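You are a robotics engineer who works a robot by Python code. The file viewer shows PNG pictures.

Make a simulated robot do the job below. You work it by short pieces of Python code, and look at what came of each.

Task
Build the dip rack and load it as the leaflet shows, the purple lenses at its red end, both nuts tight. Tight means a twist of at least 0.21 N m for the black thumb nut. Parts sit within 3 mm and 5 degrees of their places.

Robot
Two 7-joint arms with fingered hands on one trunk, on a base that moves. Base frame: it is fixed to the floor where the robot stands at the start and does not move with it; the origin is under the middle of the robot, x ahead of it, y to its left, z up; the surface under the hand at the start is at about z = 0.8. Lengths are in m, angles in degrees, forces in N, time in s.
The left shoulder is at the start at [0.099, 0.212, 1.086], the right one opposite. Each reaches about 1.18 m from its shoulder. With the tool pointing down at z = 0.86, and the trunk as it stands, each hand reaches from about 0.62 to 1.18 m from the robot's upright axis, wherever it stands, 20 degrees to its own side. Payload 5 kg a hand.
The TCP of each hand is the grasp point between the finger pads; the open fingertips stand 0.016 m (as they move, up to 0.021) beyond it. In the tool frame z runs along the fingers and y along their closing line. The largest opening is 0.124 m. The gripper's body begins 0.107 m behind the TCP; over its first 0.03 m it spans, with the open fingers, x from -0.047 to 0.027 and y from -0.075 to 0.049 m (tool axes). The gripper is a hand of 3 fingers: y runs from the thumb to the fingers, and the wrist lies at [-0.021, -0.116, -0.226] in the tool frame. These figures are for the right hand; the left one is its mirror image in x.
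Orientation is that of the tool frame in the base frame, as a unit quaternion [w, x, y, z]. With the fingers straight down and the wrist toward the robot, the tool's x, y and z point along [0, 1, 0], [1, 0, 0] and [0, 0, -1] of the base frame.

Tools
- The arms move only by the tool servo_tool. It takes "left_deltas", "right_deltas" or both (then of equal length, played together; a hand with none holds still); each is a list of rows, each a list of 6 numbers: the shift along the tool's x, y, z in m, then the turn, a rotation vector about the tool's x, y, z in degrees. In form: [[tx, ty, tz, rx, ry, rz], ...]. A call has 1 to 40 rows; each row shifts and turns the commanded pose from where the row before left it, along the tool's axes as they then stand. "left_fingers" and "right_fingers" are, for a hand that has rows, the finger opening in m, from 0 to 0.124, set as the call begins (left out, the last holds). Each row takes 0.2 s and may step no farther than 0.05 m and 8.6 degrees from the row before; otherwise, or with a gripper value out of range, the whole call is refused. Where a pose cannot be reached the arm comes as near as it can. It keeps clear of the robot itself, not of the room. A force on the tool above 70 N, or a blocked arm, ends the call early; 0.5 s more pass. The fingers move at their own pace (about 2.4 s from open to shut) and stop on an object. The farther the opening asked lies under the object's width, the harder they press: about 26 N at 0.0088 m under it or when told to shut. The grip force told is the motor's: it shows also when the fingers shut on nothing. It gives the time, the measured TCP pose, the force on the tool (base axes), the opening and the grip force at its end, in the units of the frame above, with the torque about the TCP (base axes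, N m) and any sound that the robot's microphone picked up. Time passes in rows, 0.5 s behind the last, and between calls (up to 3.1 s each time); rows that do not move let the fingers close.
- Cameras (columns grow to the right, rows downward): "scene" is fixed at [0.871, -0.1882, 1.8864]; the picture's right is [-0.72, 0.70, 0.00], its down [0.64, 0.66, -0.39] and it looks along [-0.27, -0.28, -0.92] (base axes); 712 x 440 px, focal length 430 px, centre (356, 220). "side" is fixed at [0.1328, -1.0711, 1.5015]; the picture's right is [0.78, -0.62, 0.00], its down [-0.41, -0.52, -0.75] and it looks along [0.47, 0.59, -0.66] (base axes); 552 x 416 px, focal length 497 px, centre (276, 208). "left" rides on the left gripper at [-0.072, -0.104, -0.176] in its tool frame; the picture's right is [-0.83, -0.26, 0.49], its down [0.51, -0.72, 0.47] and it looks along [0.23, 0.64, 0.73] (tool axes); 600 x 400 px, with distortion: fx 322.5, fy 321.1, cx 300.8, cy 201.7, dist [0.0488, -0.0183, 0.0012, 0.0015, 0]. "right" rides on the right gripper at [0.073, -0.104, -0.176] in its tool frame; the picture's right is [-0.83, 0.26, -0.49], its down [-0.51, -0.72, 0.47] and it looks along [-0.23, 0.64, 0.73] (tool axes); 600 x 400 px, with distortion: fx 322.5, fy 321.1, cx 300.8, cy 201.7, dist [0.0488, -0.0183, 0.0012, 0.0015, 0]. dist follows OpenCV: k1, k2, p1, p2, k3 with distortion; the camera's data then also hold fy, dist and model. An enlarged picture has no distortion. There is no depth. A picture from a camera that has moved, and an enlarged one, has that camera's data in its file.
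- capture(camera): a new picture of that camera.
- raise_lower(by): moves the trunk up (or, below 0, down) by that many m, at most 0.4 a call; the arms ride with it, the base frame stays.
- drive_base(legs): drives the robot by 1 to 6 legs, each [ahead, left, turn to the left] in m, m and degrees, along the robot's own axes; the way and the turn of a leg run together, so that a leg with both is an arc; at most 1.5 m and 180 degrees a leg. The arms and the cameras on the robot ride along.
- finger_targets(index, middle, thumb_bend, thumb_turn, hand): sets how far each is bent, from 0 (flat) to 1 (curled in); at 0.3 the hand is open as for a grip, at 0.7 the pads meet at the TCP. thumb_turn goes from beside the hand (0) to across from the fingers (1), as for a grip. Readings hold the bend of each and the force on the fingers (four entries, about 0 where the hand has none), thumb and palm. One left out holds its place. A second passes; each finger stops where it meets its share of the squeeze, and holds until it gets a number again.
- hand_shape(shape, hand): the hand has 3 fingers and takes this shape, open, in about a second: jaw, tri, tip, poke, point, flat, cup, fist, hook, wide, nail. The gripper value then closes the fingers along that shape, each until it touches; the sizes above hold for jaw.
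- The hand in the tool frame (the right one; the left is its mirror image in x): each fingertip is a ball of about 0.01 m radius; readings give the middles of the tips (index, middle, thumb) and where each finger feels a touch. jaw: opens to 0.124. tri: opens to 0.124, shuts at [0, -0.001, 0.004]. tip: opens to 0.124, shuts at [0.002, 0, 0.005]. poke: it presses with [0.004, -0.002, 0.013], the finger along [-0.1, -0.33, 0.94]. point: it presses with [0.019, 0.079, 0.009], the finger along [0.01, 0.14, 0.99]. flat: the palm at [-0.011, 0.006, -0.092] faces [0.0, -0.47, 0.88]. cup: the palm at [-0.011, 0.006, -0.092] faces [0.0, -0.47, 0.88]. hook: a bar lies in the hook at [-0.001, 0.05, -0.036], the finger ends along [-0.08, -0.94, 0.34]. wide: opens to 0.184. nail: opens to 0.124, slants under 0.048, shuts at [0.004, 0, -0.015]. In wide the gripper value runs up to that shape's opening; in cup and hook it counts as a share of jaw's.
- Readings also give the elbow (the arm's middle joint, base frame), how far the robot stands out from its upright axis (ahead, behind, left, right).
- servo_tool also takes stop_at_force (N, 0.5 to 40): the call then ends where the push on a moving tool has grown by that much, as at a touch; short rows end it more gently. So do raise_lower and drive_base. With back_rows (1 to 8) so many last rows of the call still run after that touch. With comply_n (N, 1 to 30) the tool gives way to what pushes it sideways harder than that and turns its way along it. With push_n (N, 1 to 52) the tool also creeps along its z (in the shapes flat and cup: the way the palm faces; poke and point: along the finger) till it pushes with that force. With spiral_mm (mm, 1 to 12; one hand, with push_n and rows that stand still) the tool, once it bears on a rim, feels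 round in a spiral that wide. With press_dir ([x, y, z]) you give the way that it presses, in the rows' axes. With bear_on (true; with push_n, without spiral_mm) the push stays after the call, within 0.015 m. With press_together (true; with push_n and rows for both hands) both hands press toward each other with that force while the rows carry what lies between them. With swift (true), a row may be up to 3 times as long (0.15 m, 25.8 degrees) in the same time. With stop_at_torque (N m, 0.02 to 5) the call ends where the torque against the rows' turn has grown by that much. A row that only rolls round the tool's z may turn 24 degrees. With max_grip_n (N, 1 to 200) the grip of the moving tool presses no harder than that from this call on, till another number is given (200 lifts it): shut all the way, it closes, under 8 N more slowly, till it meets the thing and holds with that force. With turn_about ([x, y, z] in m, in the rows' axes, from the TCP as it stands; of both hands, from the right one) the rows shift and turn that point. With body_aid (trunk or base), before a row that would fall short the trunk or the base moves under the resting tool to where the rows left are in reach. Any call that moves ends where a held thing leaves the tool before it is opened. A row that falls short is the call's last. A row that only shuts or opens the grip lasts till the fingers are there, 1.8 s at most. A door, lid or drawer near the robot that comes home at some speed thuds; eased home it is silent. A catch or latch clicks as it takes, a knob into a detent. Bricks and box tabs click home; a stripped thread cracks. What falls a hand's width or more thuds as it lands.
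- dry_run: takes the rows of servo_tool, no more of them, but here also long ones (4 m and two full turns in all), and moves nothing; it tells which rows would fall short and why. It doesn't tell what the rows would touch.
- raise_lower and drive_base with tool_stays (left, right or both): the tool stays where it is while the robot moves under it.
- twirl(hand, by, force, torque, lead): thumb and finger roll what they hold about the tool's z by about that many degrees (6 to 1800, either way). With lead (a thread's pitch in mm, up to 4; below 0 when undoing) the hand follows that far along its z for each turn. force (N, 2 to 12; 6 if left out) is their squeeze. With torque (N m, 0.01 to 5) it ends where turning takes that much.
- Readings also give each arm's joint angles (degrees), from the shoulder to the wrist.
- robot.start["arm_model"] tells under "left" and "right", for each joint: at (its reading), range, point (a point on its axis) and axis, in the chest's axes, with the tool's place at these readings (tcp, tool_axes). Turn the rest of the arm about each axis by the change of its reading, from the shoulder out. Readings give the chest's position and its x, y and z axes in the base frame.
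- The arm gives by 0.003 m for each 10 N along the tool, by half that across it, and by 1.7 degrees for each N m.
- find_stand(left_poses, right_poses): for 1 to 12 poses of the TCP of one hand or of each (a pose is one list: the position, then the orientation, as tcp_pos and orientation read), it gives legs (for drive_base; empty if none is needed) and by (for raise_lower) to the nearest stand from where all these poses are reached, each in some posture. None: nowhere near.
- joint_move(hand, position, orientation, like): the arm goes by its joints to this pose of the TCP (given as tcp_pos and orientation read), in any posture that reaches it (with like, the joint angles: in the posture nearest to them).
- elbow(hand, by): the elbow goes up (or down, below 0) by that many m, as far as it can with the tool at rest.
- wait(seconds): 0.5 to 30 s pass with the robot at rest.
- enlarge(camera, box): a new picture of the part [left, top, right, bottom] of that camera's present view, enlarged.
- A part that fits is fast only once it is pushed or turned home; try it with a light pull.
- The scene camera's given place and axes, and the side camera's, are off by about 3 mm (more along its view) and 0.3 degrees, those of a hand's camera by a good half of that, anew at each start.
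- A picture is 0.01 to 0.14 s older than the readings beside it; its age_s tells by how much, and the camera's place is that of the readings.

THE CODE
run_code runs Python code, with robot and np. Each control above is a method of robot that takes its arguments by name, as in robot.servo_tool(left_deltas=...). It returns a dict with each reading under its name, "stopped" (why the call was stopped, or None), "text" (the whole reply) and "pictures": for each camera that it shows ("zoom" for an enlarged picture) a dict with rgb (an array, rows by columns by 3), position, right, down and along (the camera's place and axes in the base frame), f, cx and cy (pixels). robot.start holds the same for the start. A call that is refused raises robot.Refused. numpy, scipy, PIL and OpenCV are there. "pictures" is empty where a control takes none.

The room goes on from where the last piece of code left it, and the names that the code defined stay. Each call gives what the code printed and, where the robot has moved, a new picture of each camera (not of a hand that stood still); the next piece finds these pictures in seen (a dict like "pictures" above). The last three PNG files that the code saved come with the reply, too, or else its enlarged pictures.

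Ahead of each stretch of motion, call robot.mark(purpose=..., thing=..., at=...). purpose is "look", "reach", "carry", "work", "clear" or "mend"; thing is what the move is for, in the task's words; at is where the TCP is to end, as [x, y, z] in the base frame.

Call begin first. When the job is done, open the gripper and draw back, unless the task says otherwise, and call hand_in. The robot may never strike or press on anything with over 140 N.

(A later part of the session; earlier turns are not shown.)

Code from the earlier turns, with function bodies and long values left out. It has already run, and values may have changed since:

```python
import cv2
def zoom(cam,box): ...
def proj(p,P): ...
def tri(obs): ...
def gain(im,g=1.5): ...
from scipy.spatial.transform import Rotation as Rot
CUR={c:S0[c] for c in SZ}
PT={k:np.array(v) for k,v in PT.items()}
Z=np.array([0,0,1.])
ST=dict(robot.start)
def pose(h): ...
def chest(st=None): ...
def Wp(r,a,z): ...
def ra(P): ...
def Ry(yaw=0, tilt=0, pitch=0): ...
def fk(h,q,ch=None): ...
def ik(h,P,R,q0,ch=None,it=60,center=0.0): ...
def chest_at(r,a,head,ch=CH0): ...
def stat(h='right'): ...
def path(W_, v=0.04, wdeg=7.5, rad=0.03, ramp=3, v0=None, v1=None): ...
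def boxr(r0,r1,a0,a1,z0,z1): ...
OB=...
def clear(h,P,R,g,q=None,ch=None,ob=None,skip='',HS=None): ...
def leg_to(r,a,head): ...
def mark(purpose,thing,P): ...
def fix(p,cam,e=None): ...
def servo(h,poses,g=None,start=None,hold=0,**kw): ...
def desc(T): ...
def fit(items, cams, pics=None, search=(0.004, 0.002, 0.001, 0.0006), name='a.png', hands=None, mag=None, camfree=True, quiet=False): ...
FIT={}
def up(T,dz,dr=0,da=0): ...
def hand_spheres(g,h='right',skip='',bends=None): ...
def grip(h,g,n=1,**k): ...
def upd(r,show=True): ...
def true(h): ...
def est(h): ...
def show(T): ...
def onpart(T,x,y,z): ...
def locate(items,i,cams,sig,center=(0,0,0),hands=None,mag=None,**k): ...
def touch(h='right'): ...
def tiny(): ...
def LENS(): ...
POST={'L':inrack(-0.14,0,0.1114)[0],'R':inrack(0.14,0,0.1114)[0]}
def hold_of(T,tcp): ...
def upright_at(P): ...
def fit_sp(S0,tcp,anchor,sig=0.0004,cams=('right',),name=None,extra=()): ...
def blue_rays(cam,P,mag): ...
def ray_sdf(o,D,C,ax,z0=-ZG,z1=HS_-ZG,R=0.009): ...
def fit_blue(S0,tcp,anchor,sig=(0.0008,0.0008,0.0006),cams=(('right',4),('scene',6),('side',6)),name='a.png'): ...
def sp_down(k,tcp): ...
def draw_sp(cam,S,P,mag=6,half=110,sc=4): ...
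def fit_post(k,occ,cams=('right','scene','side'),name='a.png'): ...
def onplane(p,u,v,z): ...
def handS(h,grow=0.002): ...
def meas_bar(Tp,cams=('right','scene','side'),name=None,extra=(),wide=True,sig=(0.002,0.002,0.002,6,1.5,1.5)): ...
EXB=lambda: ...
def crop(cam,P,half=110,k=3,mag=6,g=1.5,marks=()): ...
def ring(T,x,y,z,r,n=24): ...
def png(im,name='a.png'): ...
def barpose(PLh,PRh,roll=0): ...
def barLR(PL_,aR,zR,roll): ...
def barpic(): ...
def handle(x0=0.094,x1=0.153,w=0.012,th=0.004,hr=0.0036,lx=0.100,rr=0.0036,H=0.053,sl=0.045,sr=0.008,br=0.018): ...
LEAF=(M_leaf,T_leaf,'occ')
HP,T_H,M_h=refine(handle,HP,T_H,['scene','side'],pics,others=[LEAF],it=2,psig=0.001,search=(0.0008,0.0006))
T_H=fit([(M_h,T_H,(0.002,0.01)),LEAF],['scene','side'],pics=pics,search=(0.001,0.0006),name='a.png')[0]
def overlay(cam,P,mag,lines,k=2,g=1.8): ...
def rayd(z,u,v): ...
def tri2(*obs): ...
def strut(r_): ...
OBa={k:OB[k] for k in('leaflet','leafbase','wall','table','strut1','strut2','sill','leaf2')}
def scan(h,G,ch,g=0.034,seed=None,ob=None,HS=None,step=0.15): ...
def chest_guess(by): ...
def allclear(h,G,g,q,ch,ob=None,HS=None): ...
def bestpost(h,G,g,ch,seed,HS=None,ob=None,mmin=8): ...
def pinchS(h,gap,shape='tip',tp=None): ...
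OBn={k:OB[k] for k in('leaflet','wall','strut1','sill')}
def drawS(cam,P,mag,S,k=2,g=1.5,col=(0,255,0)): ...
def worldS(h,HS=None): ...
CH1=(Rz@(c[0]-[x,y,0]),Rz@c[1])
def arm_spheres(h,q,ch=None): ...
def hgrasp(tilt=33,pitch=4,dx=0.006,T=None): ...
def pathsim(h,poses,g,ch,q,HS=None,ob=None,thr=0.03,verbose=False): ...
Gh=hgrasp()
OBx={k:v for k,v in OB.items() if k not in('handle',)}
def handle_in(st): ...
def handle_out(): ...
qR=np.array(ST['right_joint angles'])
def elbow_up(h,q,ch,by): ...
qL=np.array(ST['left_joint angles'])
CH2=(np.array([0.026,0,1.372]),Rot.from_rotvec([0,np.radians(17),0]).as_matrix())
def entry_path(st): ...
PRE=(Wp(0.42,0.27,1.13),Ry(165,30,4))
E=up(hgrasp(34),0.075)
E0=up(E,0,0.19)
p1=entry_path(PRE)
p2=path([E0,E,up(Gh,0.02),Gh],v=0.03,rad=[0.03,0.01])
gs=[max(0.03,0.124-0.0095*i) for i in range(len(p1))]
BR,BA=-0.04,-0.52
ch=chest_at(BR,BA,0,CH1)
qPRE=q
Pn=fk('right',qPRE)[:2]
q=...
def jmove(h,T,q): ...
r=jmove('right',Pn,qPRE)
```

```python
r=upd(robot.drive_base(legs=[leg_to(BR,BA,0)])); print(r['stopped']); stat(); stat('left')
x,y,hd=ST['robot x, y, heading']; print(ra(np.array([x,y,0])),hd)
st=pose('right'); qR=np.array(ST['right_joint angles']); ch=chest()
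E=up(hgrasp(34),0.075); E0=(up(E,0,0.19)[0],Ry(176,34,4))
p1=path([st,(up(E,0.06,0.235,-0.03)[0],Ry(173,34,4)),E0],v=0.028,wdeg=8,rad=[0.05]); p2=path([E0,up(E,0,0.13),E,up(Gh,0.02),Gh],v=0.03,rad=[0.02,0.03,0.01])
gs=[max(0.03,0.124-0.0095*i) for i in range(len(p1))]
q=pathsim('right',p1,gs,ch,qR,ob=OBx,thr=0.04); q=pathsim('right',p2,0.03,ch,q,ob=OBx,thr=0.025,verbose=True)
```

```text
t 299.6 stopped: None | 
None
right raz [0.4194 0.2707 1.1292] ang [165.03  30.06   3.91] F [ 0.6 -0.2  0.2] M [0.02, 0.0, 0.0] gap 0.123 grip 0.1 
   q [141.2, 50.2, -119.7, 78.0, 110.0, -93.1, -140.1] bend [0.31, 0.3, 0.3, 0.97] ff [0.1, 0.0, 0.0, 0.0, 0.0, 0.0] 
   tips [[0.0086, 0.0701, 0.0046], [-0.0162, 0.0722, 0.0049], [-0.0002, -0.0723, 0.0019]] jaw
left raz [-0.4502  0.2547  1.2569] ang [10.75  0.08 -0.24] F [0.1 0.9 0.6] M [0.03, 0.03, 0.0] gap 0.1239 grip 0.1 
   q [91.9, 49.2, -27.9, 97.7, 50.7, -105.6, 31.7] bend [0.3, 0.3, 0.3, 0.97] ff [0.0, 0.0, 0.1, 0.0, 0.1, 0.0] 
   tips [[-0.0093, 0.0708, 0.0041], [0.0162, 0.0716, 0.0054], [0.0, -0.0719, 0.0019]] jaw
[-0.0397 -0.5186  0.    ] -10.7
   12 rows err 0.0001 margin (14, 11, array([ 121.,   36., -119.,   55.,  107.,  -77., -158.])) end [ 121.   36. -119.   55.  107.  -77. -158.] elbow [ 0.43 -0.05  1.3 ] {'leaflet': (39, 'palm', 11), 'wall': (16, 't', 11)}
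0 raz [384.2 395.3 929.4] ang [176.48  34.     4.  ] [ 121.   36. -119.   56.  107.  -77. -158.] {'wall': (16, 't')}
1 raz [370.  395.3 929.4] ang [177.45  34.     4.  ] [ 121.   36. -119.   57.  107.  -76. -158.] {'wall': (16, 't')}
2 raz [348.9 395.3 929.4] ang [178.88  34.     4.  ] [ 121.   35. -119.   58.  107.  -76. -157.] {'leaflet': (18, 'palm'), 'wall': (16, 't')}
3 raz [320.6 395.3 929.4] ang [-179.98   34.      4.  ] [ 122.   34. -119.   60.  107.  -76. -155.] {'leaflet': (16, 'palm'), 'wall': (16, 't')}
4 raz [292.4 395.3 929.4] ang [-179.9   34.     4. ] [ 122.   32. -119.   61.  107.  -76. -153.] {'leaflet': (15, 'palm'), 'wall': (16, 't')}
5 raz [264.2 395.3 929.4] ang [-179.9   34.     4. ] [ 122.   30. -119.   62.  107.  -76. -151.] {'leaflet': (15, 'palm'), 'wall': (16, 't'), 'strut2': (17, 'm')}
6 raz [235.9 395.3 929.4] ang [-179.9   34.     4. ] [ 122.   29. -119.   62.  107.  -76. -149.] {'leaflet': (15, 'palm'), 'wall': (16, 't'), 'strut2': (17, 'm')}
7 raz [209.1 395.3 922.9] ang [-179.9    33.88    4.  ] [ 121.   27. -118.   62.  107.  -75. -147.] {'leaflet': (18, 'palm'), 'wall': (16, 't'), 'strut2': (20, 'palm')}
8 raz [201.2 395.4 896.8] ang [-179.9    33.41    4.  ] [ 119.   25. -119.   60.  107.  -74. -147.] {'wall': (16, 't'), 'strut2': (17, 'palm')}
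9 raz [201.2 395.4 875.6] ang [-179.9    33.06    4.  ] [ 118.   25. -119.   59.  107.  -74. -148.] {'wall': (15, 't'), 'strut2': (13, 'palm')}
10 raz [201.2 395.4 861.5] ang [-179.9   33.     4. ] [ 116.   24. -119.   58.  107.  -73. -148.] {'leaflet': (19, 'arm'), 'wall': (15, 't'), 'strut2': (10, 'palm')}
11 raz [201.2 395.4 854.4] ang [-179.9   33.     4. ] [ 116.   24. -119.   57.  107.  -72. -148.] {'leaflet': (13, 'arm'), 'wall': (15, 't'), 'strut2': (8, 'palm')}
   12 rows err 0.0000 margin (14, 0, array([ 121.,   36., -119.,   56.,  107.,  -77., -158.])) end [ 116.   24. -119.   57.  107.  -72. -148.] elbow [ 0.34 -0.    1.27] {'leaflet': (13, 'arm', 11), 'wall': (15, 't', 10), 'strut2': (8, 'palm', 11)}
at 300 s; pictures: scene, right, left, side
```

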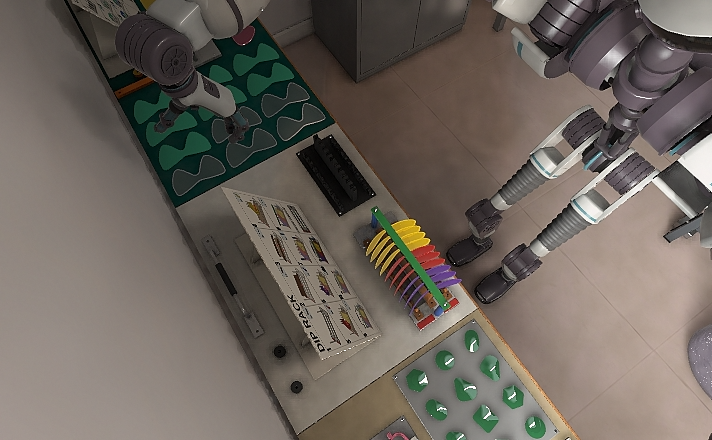

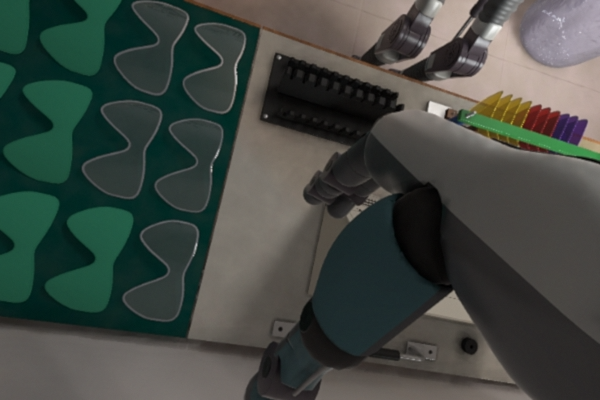

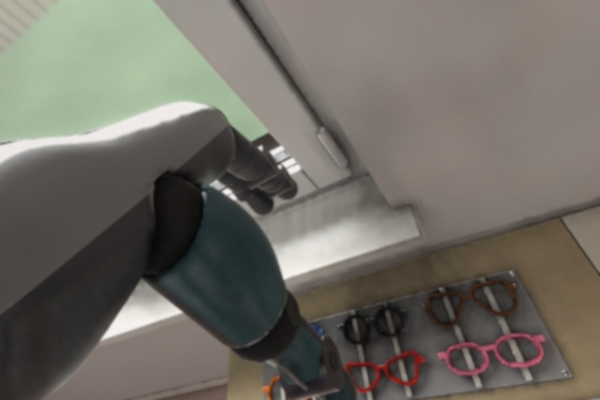

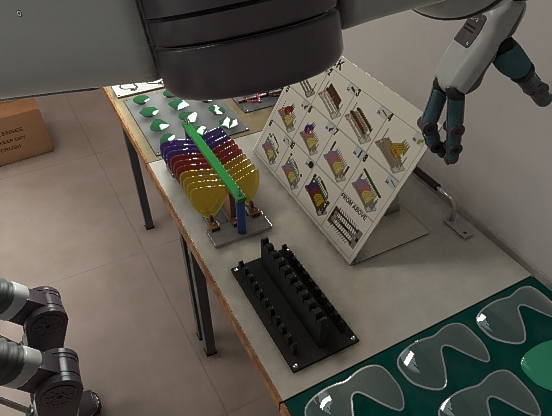

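```python
z=zoom('left',[340,150,460,260]); zf=fix(z,'left'); png(cv2.resize(gain(z['rgb'],1.3),None,fx=2,fy=2,interpolation=cv2.INTER_CUBIC),'a.png'); zL=zf; print(z['rgb'].shape)
im,_=overlay('right',Wp(0.42,0.43,0.8),2,[(Wp(0.2,0.43,0.8),Wp(0.8,0.43,0.8),(255,255,0)),(Wp(0.2,0.447,0.8),Wp(0.8,0.447,0.8),(255,0,255))]); png(im,'b.png')
```

```text
(396, 600, 3)
at 300 s; pictures: a.png, b.png
```

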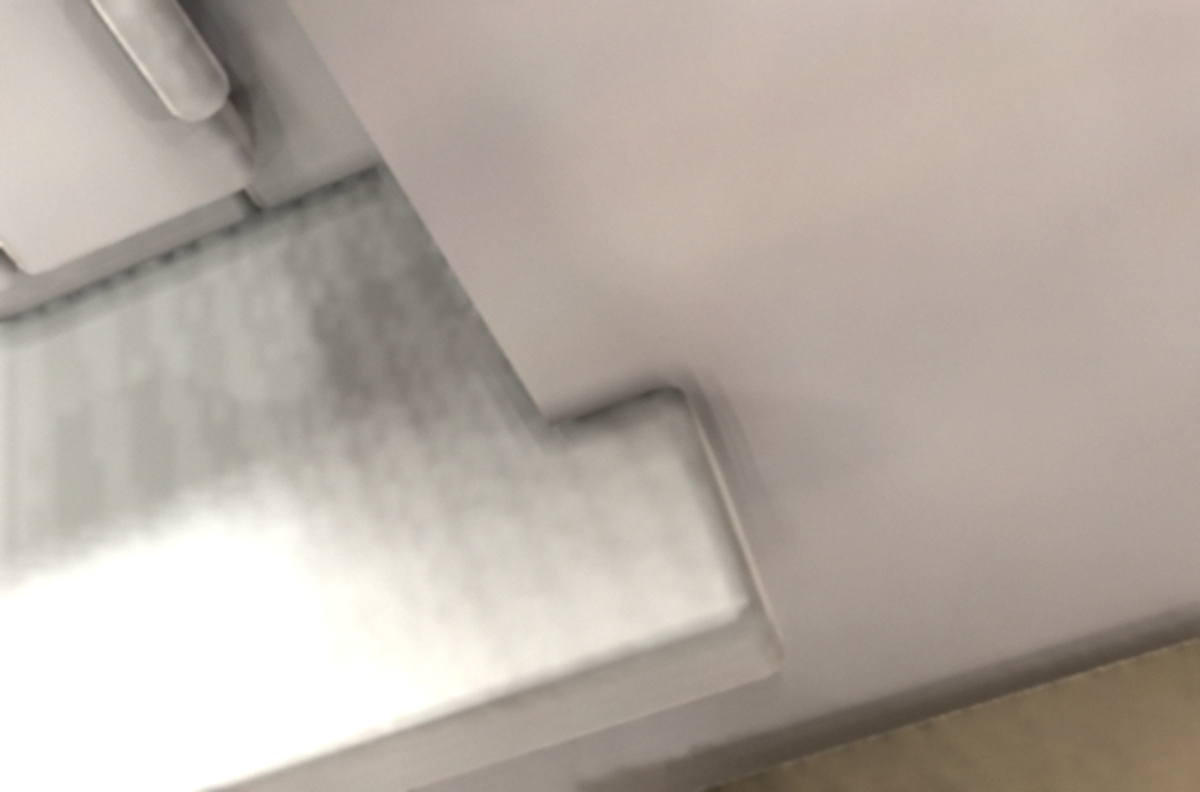

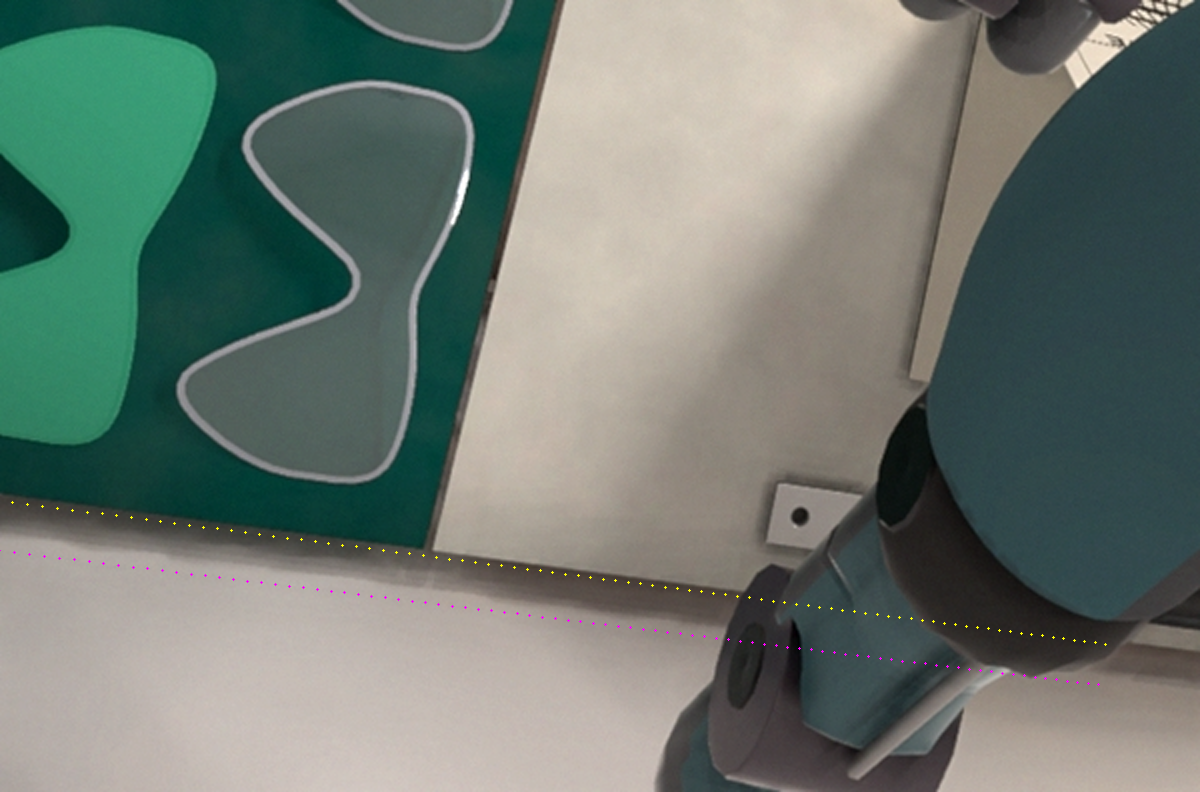

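```python
sf=fix(CUR['side'],'side'); u0,v0=proj(sf,Wp(-0.109,0.293,1.066))
def sp(u,v): return (sf,u0+(u-995)/3.2,v0+(v-111)/3.2)
for nm,s,l in(('top front',(918,72),(752,603)),('top back',(973,58),(684,388)),('bottom front',(912,102),(780,668))):
    X,e=tri([sp(*s),(zL,l[0]/2,l[1]/2)]); print(nm,ra(X),e)
for zz in(0.975,0.98,0.985): print(zz,[ra(onplane(zL,u/2,v/2,zz)) for u,v in((552,421),(682,388),(752,603))])
```

```text
top front [-0.3897  0.3876  0.9814] [0.0, 0.0]
top back [-0.387   0.4396  0.9848] [0.8, 0.8]
bottom front [-0.3908  0.3832  0.9559] [0.6, 0.6]
0.975 [array([-0.5887, -1.0953,  0.975 ]), array([-0.5905, -1.0665,  0.975 ]), array([-0.537 , -1.0583,  0.975 ])]
0.98 [array([-0.5858, -1.0941,  0.98  ]), array([-0.5875, -1.0656,  0.98  ]), array([-0.5346, -1.0575,  0.98  ])]
0.985 [array([-0.5829, -1.0929,  0.985 ]), array([-0.5846, -1.0647,  0.985 ]), array([-0.5323, -1.0567,  0.985 ])]
at 300 s; pictures: none, as the robot has not moved
```

```python
for zz in(0.978,0.9814,0.985): print(zz,[onplane(zL,u/2,v/2,zz) for u,v in((552,421),(682,388),(752,603))])
z=zoom('side',[0,0,276,208]); png(cv2.resize(gain(z['rgb'],1.3),None,fx=2,fy=2,interpolation=cv2.INTER_CUBIC),'a.png')
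import glob,os
print(os.getcwd(),len(glob.glob('*')),sorted(glob.glob('*'))[-12:])
```

```text
0.978 [array([-0.4164,  0.4466,  0.978 ]), array([-0.388,  0.443,  0.978]), array([-0.3899,  0.3893,  0.978 ])]
0.9814 [array([-0.416 ,  0.4445,  0.9814]), array([-0.3878,  0.4409,  0.9814]), array([-0.3897,  0.3876,  0.9814])]
0.985 [array([-0.4156,  0.4423,  0.985 ]), array([-0.3876,  0.4388,  0.985 ]), array([-0.3895,  0.3859,  0.985 ])]
/workdir/runs/start0 10 ['a.png', 'b.png', 'c.png', 'now.json', 'pics', 'printed.txt', 't.png', 'v_right.png', 'v_scene.png', 'v_side.png']
at 300 s; pictures: a.png
```

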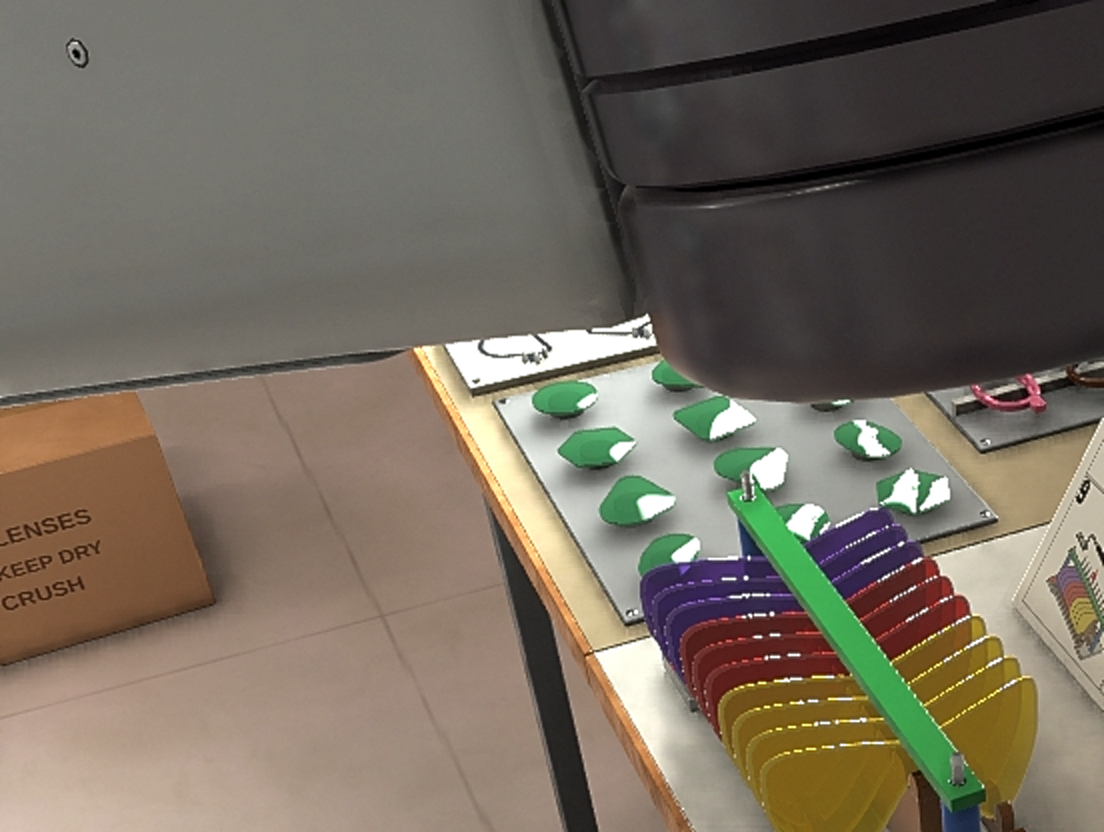

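```python
OB['wall']=boxr(-2,1.5,0.441,1.0,0,2.5); OBa['wall']=OBx['wall']=OBn['wall']=OB['wall']
E=up(hgrasp(34),0.075,0,-0.002); E0=(up(E,0,0.185,-0.003)[0],Ry(176,34,4))
p1=path([st,(up(E,0.06,0.225,-0.035)[0],Ry(173,34,4)),E0],v=0.026,wdeg=8,rad=[0.05])
gs=[max(0.03,0.124-0.0095*i) for i in range(len(p1))]
q=pathsim('right',p1,gs,ch,qR,ob=OBx,thr=0.04)
r=servo('right',p1,g=0.03,start=st); print(r['stopped']); stat(); print(ra(np.array(ST['right_elbow'])))
S,N=worldS('right',hand_spheres(0.03,'right')); W_=fk('right',ST['right_joint angles'])[2][5]
png(drawS('scene',W_-Z*0.15,2.5,S),'a.png'); png(drawS('side',W_-Z*0.15,2,S),'b.png')
```

```text
13 rows err 0.0000 margin (15, 12, array([ 121.,   37., -119.,   57.,  107.,  -76., -157.])) end [ 121.   37. -119.   57.  107.  -76. -157.] elbow [ 0.43 -0.05  1.3 ] {'leaflet': (31, 'palm', 11), 'wall': (17, 't', 12)}
t 302.7 stopped: None | right joints allow a turn about the tool's z of: [170.0, -30.0]
None
right raz [0.386  0.3904 0.9299] ang [175.93  33.79   4.1 ] F [ 0.  -0.6 -0.4] M [-0.01, 0.01, 0.03] gap 0.031 grip 0.1 
   q [121.3, 36.9, -118.5, 57.3, 106.4, -77.0, -156.6] bend [0.6, 0.6, 0.6, 1.0] ff [0.0, 0.1, 0.0, 0.0, 0.1, 0.0] 
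   tips [[0.0081, 0.024, 0.0057], [-0.0165, 0.0253, 0.0049], [-0.0012, -0.0263, 0.0032]] jaw
[ 0.4316 -0.0518  1.3   ]
at 303 s; pictures: scene, right, side, a.png, b.png
```

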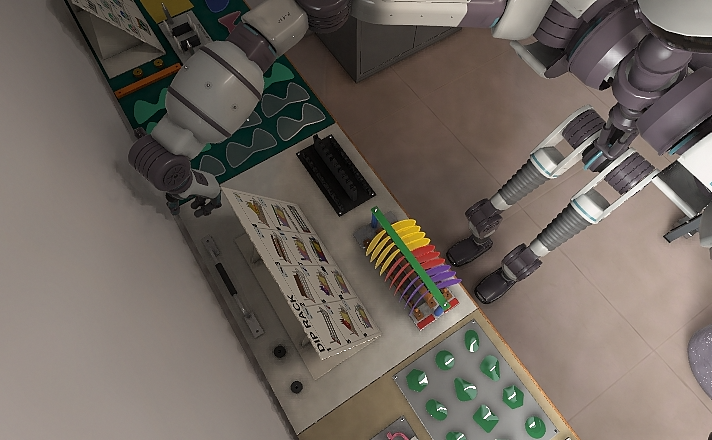

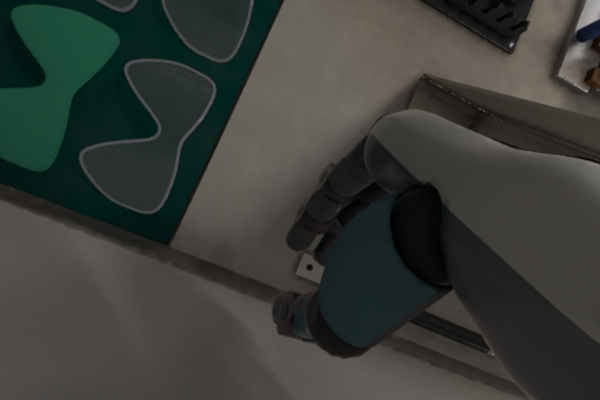

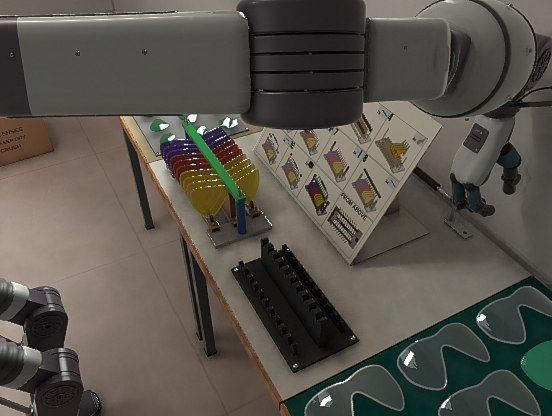

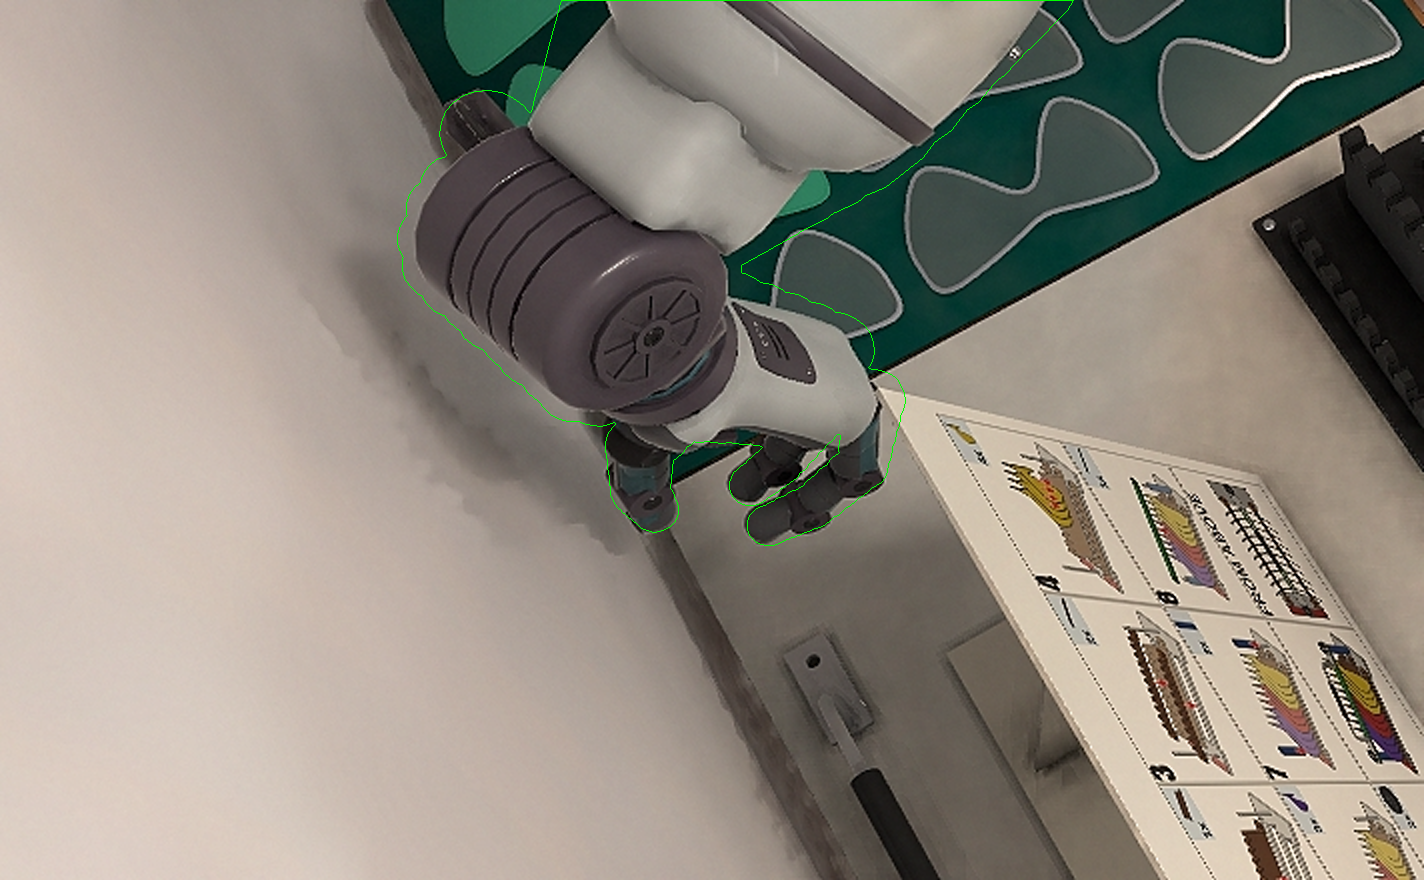

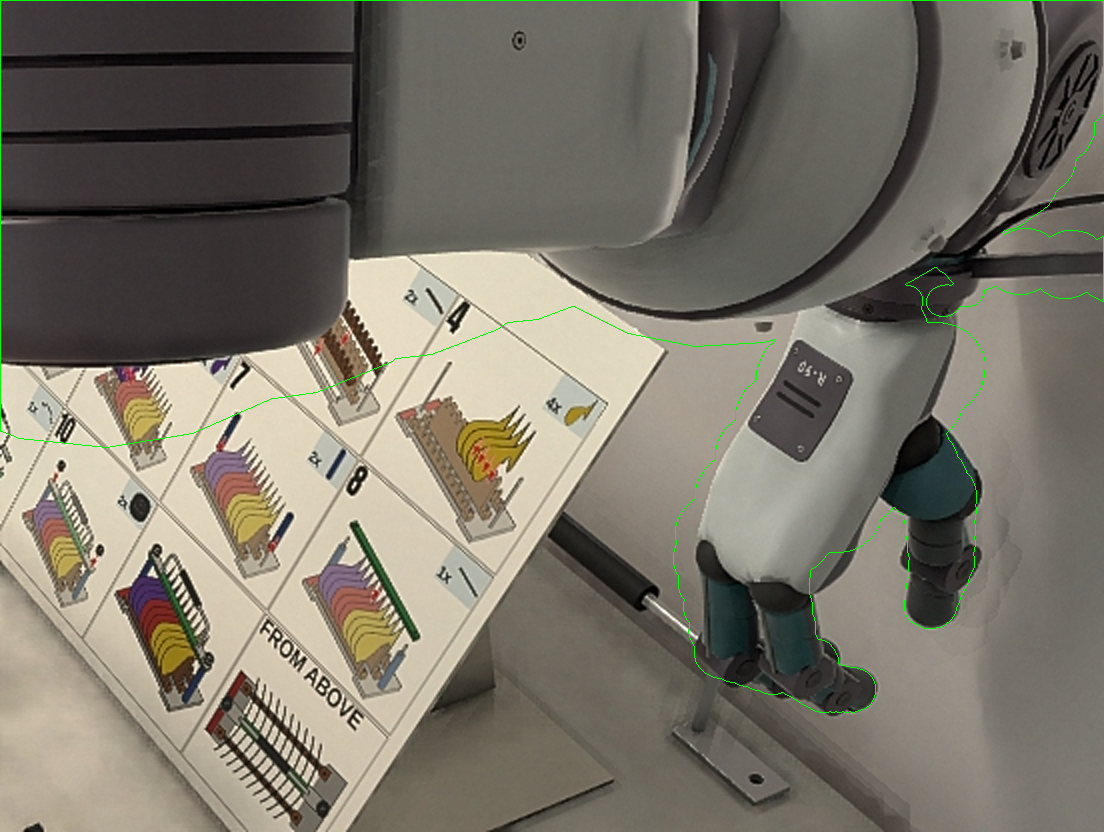

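```python
st=est('right'); print(show(st)); qR=np.array(ST['right_joint angles'])
E=up(hgrasp(34),0.075,0,-0.003); Gp=up(hgrasp(33.3),0.022,0,-0.002)
p2=path([st,up(E,0,0.13),E,Gp],v=0.02,rad=[0.02,0.03])
q=pathsim('right',p2,0.031,chest(),qR,ob=OBx,thr=0.03)
r=servo('right',p2,start=st); print(r['stopped']); stat(); print(ra(np.array(ST['right_elbow'])))
S,N=worldS('right',hand_spheres(0.031,'right')); W_=fk('right',ST['right_joint angles'])[2][5]
png(drawS('scene',W_-Z*0.15,2.5,S),'a.png'); png(drawS('side',W_-Z*0.15,2,S),'b.png')
```

```text
raz [386.2 390.5 930.4] ang [175.93  33.83   4.12]
   15 rows err 0.0001 margin (15, 0, array([ 121.,   37., -118.,   58.,  106.,  -77., -157.])) end [ 118.   25. -118.   60.  106.  -74. -147.] elbow [ 0.35 -0.01  1.28] {'leaflet': (13, 'palm', 8), 'wall': (13, 't', 14), 'strut2': (11, 'palm', 14)}
t 306.0 stopped: None | right joints allow a turn about the tool's z of: [160.0, -60.0]
None
right raz [0.2012 0.392  0.8756] ang [179.92  33.42   4.05] F [ 1.4 -0.2  0.2] M [0.0, -0.04, 0.01] gap 0.0311 grip 0.0 
   q [116.8, 25.3, -117.5, 59.6, 105.3, -73.5, -146.6] bend [0.6, 0.6, 0.6, 1.0] ff [0.0, 0.0, 0.0, 0.1, 0.0, 0.0] 
   tips [[0.0081, 0.024, 0.0057], [-0.0165, 0.0253, 0.0049], [-0.0012, -0.0263, 0.0032]] jaw
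[ 0.3457 -0.0077  1.2756]
at 306 s; pictures: scene, right, side, a.png, b.png
```

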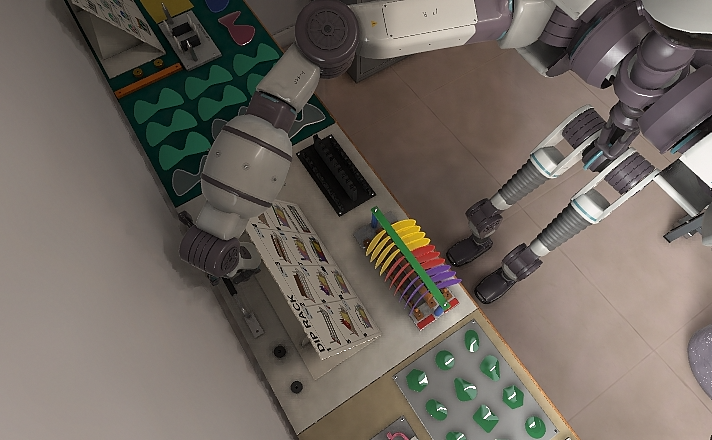

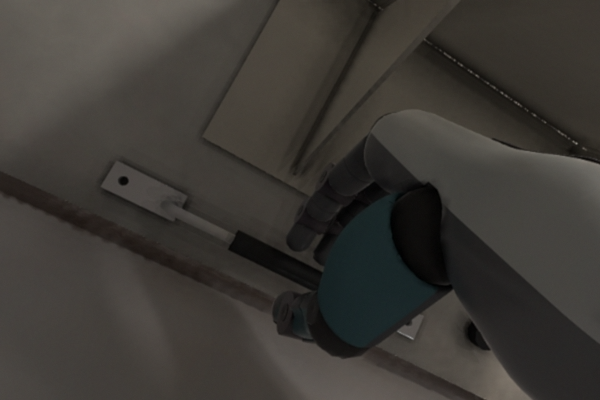

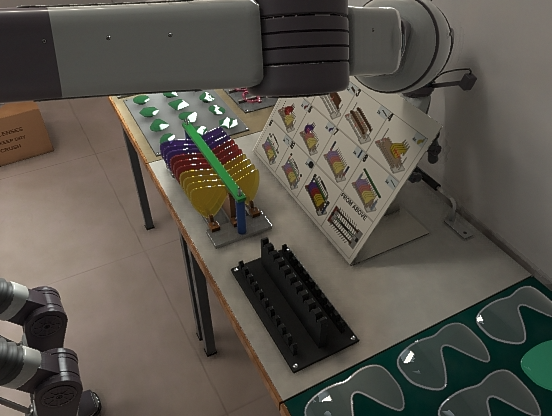

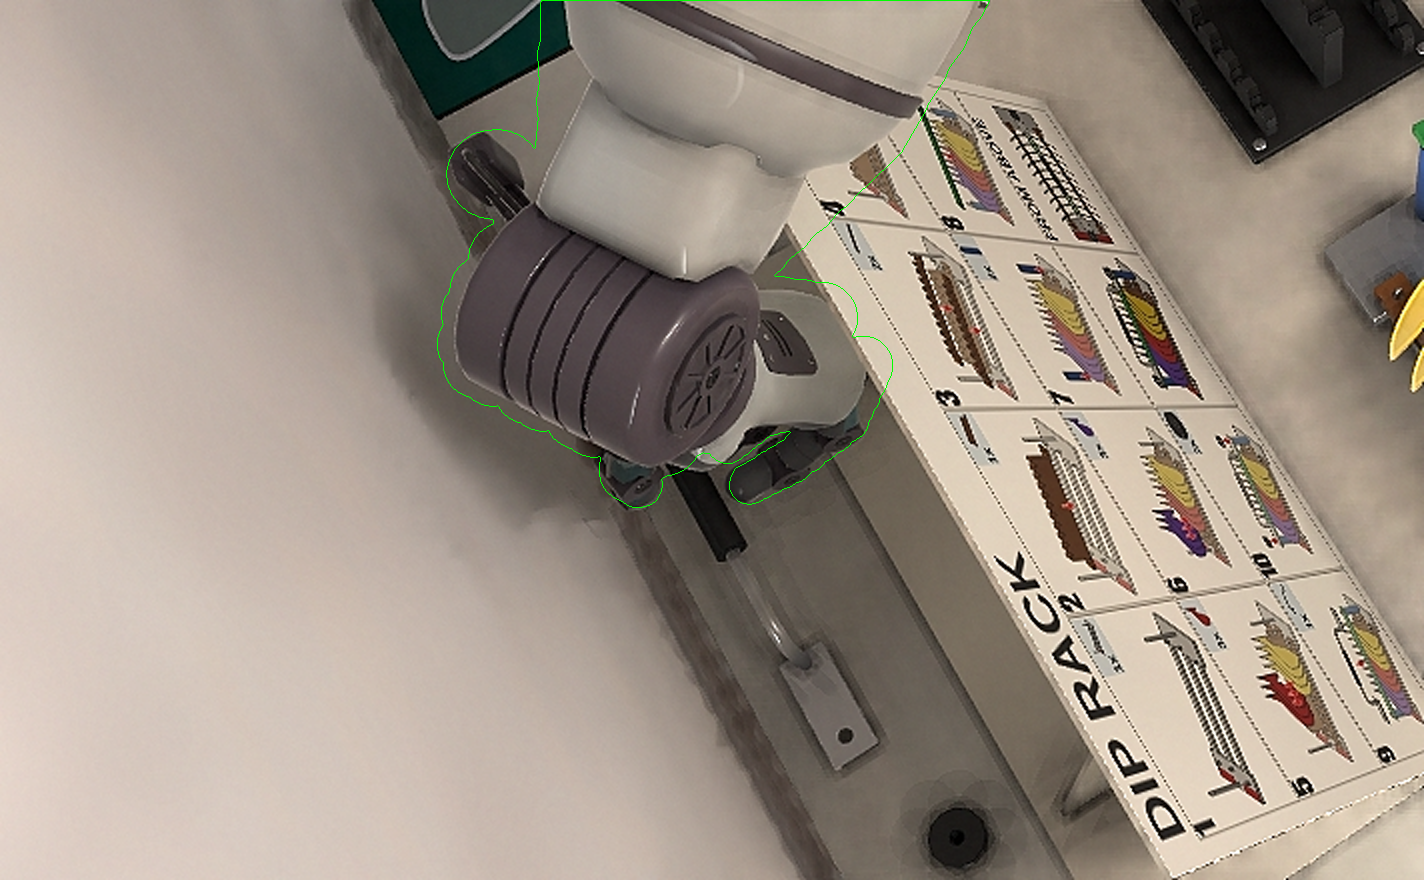

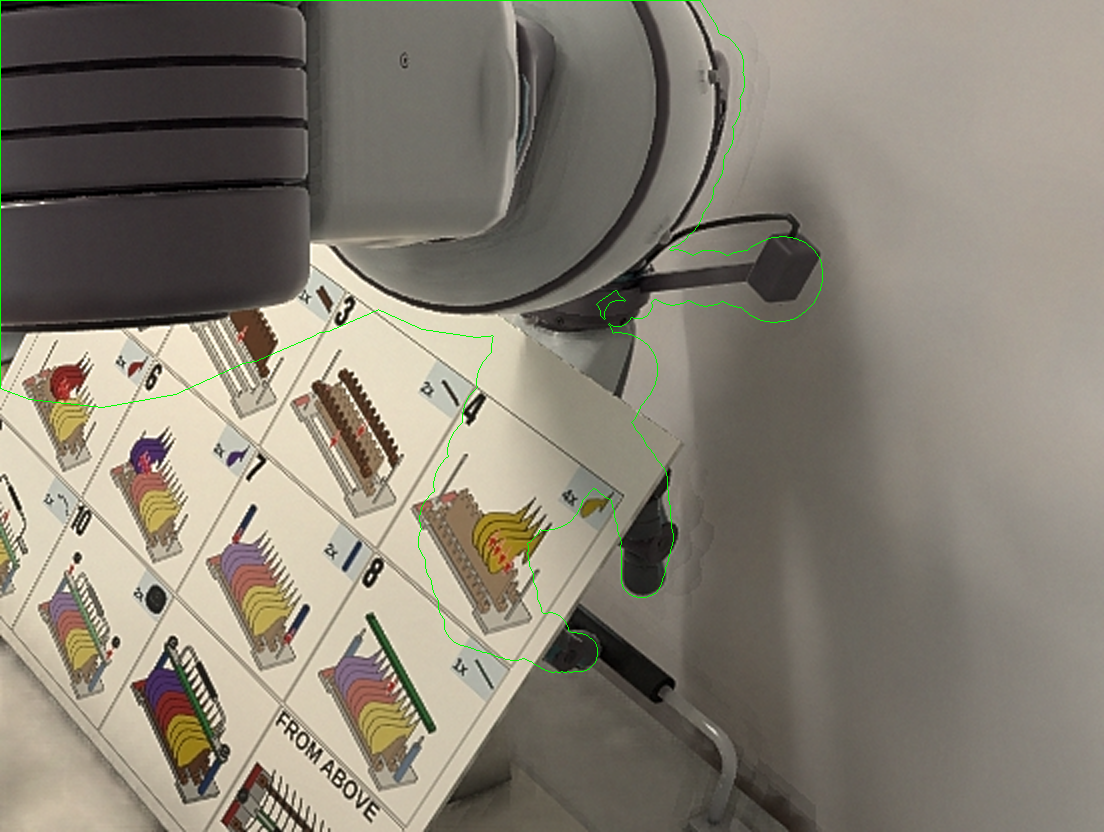

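```python
fit([(M_h,T_H,None),LEAF],['right'],search=(0.003,0.0015,0.0008),name='a.png'); tcp=true('right'); print(show(tcp),show(est('right')))
Gh=hgrasp(33,4,0.006); print(show(Gh))
p3=path([tcp,up(Gh,0.012,0,-0.001),Gh],v=0.005,ramp=0,rad=0.005)
q=pathsim('right',p3,0.031,chest(),np.array(ST['right_joint angles']),ob=OBx,thr=0.03)
```

```text
{('right', 0): (155, 0.06)}
right true - read: raz [0.83 0.74 0.21] rot [ 0.04 -0.11  0.02]
raz [201.1 392.7 876.9] ang [-179.9    33.51    4.08] raz [200.9 392.  876. ] ang [179.96  33.44   4.01]
raz [201.2 395.4 854.4] ang [-179.9   33.     4. ]
   5 rows err 0.0000 margin (24, 2, array([ 116.,   25., -118.,   58.,  105.,  -73., -148.])) end [ 115.   24. -118.   57.  105.  -73. -148.] elbow [ 0.34 -0.    1.26] {'leaflet': (12, 'arm', 4), 'leafbase': (26, 'm', 4), 'wall': (11, 't', 4), 'table': (25, 'm', 4), 'strut2': (8, 'palm', 4)}
at 306 s; pictures: a.png
```

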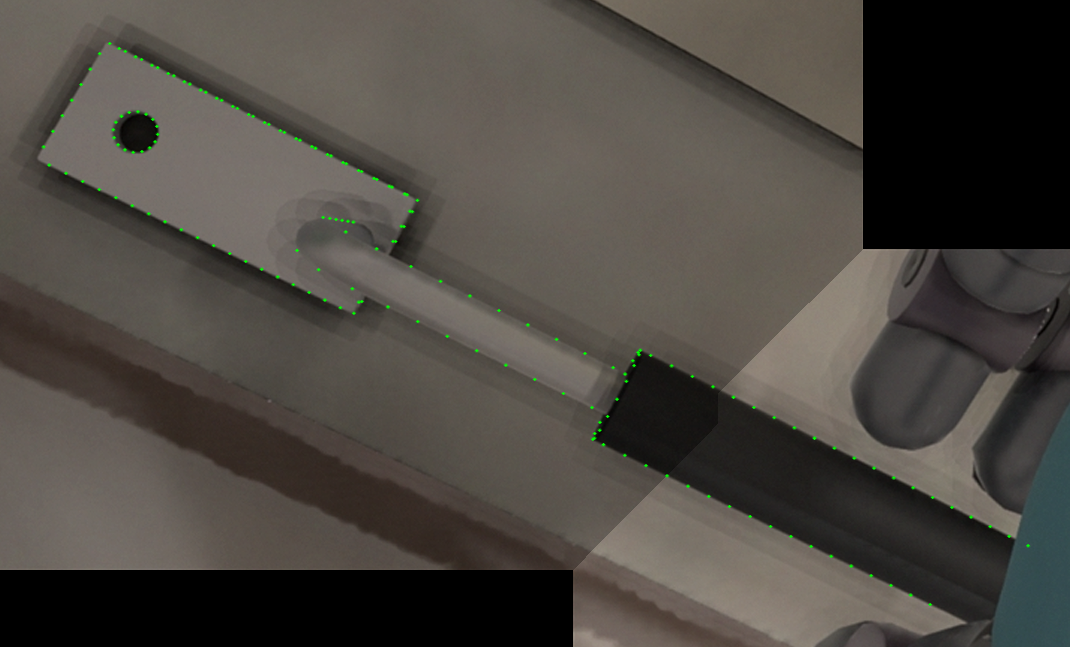

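```python
R=Ry(180.1,33,4); Gh=(onpart(T_H,-0.006,0,HP['H'])-R@np.array([-0.002,-0.0008,0.0025]),R)
p3=path([tcp,up(Gh,0.012,0,-0.001),Gh],v=0.005,ramp=0,rad=0.005)
r=servo('right',p3,start=tcp,stop_at_force=4); print(r['stopped']); stat()
fit([(M_h,T_H,None),LEAF],['right'],search=(0.002,0.001,0.0006),name=None); tcp=true('right'); print(show(tcp),'want',show(Gh))
print('sleeve in tool',((onpart(T_H,-0.006,0,HP['H'])-tcp[0])@tcp[1]*1000).round(1)); tiny()
```

```text
t 307.4 stopped: None | right joints allow a turn about the tool's z of: [160.0, -60.0]
None
right raz [0.2002 0.3953 0.853 ] ang [179.85  32.97   3.81] F [ 0.6  0.8 -0.7] M [0.0, -0.02, -0.01] gap 0.0311 grip 0.0 
   q [115.4, 24.1, -118.3, 57.4, 106.2, -72.5, -147.9] bend [0.6, 0.6, 0.6, 1.0] ff [0.0, 0.1, 0.1, 0.0, 0.0, 0.1] 
   tips [[0.0081, 0.024, 0.0057], [-0.0165, 0.0253, 0.0049], [-0.0012, -0.0263, 0.0032]] jaw
{('right', 0): (149, 0.07)}
right true - read: raz [0.29 0.42 0.59] rot [ 0.07 -0.15  0.09]
raz [201.1 394.7 853.7] ang [-179.94   33.01    3.92] want raz [201.2 394.4 854.4] ang [-179.9   33.     4. ]
sleeve in tool [-1.9 -1.   1.7]
at 307 s; pictures: scene, right, side, t.png
```

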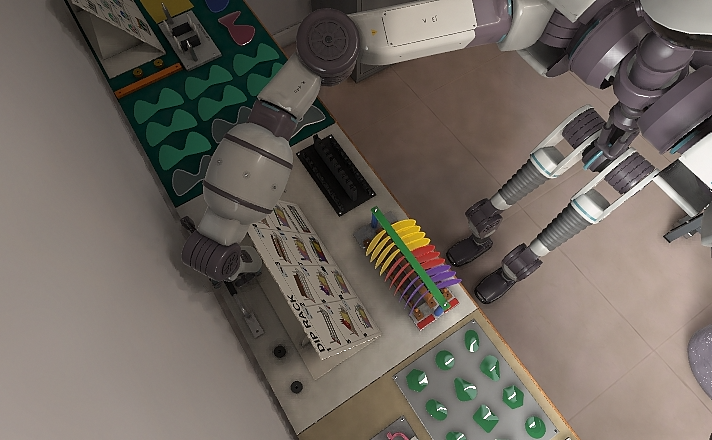

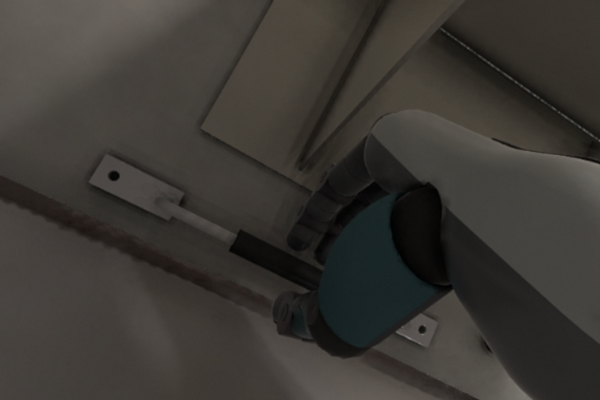

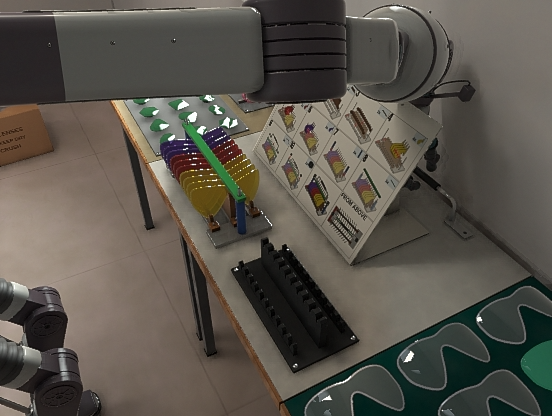

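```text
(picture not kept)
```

```python
r=grip('right',0.0,2,max_grip_n=18); print(r['stopped']); stat(); print(touch())
def meas_h(Tp,cams=('right','scene','side'),name=None,extra=(),wide=False,sig=(0.002,0.002,0.002,5,1.5,1.5)):
    items=[(M_h,Tp,(0.003,(0.1,0.1,0.1)))]+list(extra)
    if wide: Ts=locate(items,0,list(cams),list(sig),center=(0,0,0.052),name=name,quiet=True)
    else: Ts=fit(items,list(cams),search=(0.002,0.001,0.0006),name=name,quiet=True)
    tcp=true('right'); B=Ts[0]; n={c:(sum(len(m[2]) for m in FIT['meas'] if m[0]==c and m[1]==0)) for c in cams}; res=np.concatenate([r for m,r in zip(FIT['meas'],FIT['rs']) if m[1]==0])
    H=hold_of(B,tcp); print(desc(B),n,'res %.2f'%np.median(np.abs(res)*0.2)); print('sleeve in tool',((onpart(B,0,0,HP['H'])-tcp[0])@tcp[1]*1000).round(1),'x axis',H[1][:,0].round(4),'z axis',H[1][:,2].round(3),'true',show(tcp))
    print('holes',[(ra(onpart(B,0.14*s,0,0))*1000).round(1) for s in(-1,1)]); return B,tcp
Hm,tcp=meas_h(T_H,extra=[LEAF],name='a.png',wide=True)
```

```text
t 309.1 stopped: None | right joints allow a turn about the tool's z of: [160.0, -60.0]
None
right raz [0.2003 0.3953 0.8528] ang [179.85  32.97   3.81] F [-0.1 -0.2 -0.7] M [0.0, 0.04, 0.01] gap 0.0116 grip 18.3 
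   q [115.4, 24.1, -118.3, 57.3, 106.2, -72.5, -147.9] bend [0.68, 0.68, 0.65, 1.0] ff [10.9, 4.8, 0.0, 0.0, 15.0, 0.0] 
   tips [[0.0083, 0.0134, 0.0052], [-0.015, 0.0136, 0.0053], [-0.0002, -0.0187, 0.0027]] jaw
   touch [[0.0084, 0.0061, 0.0035], [-0.015, 0.0058, 0.0035], [0.0003, -0.0098, 0.0037]] mean [-0.07, -0.16, 0.2]
None
coarse raz [205.22 398.03 801.44] mm  yaw 0.73 pitch -0.12 roll 0.17
raz [204.89 398.37 800.87] mm  yaw 0.98 pitch 0.01 roll 0.07 {'right': 149, 'scene': 158, 'side': 163} res 0.06
sleeve in tool [ 4.2 -2.5  2.4] x axis [ 0.997  -0.0153  0.0764] z axis [ 0.056 -0.544 -0.837] true raz [200.5 395.  853.1] ang [179.93  33.03   3.8 ]
holes [array([ 64.9, 396. , 800.9]), array([344.9, 400.8, 800.8])]
at 309 s; pictures: scene, right, side, a.png
```

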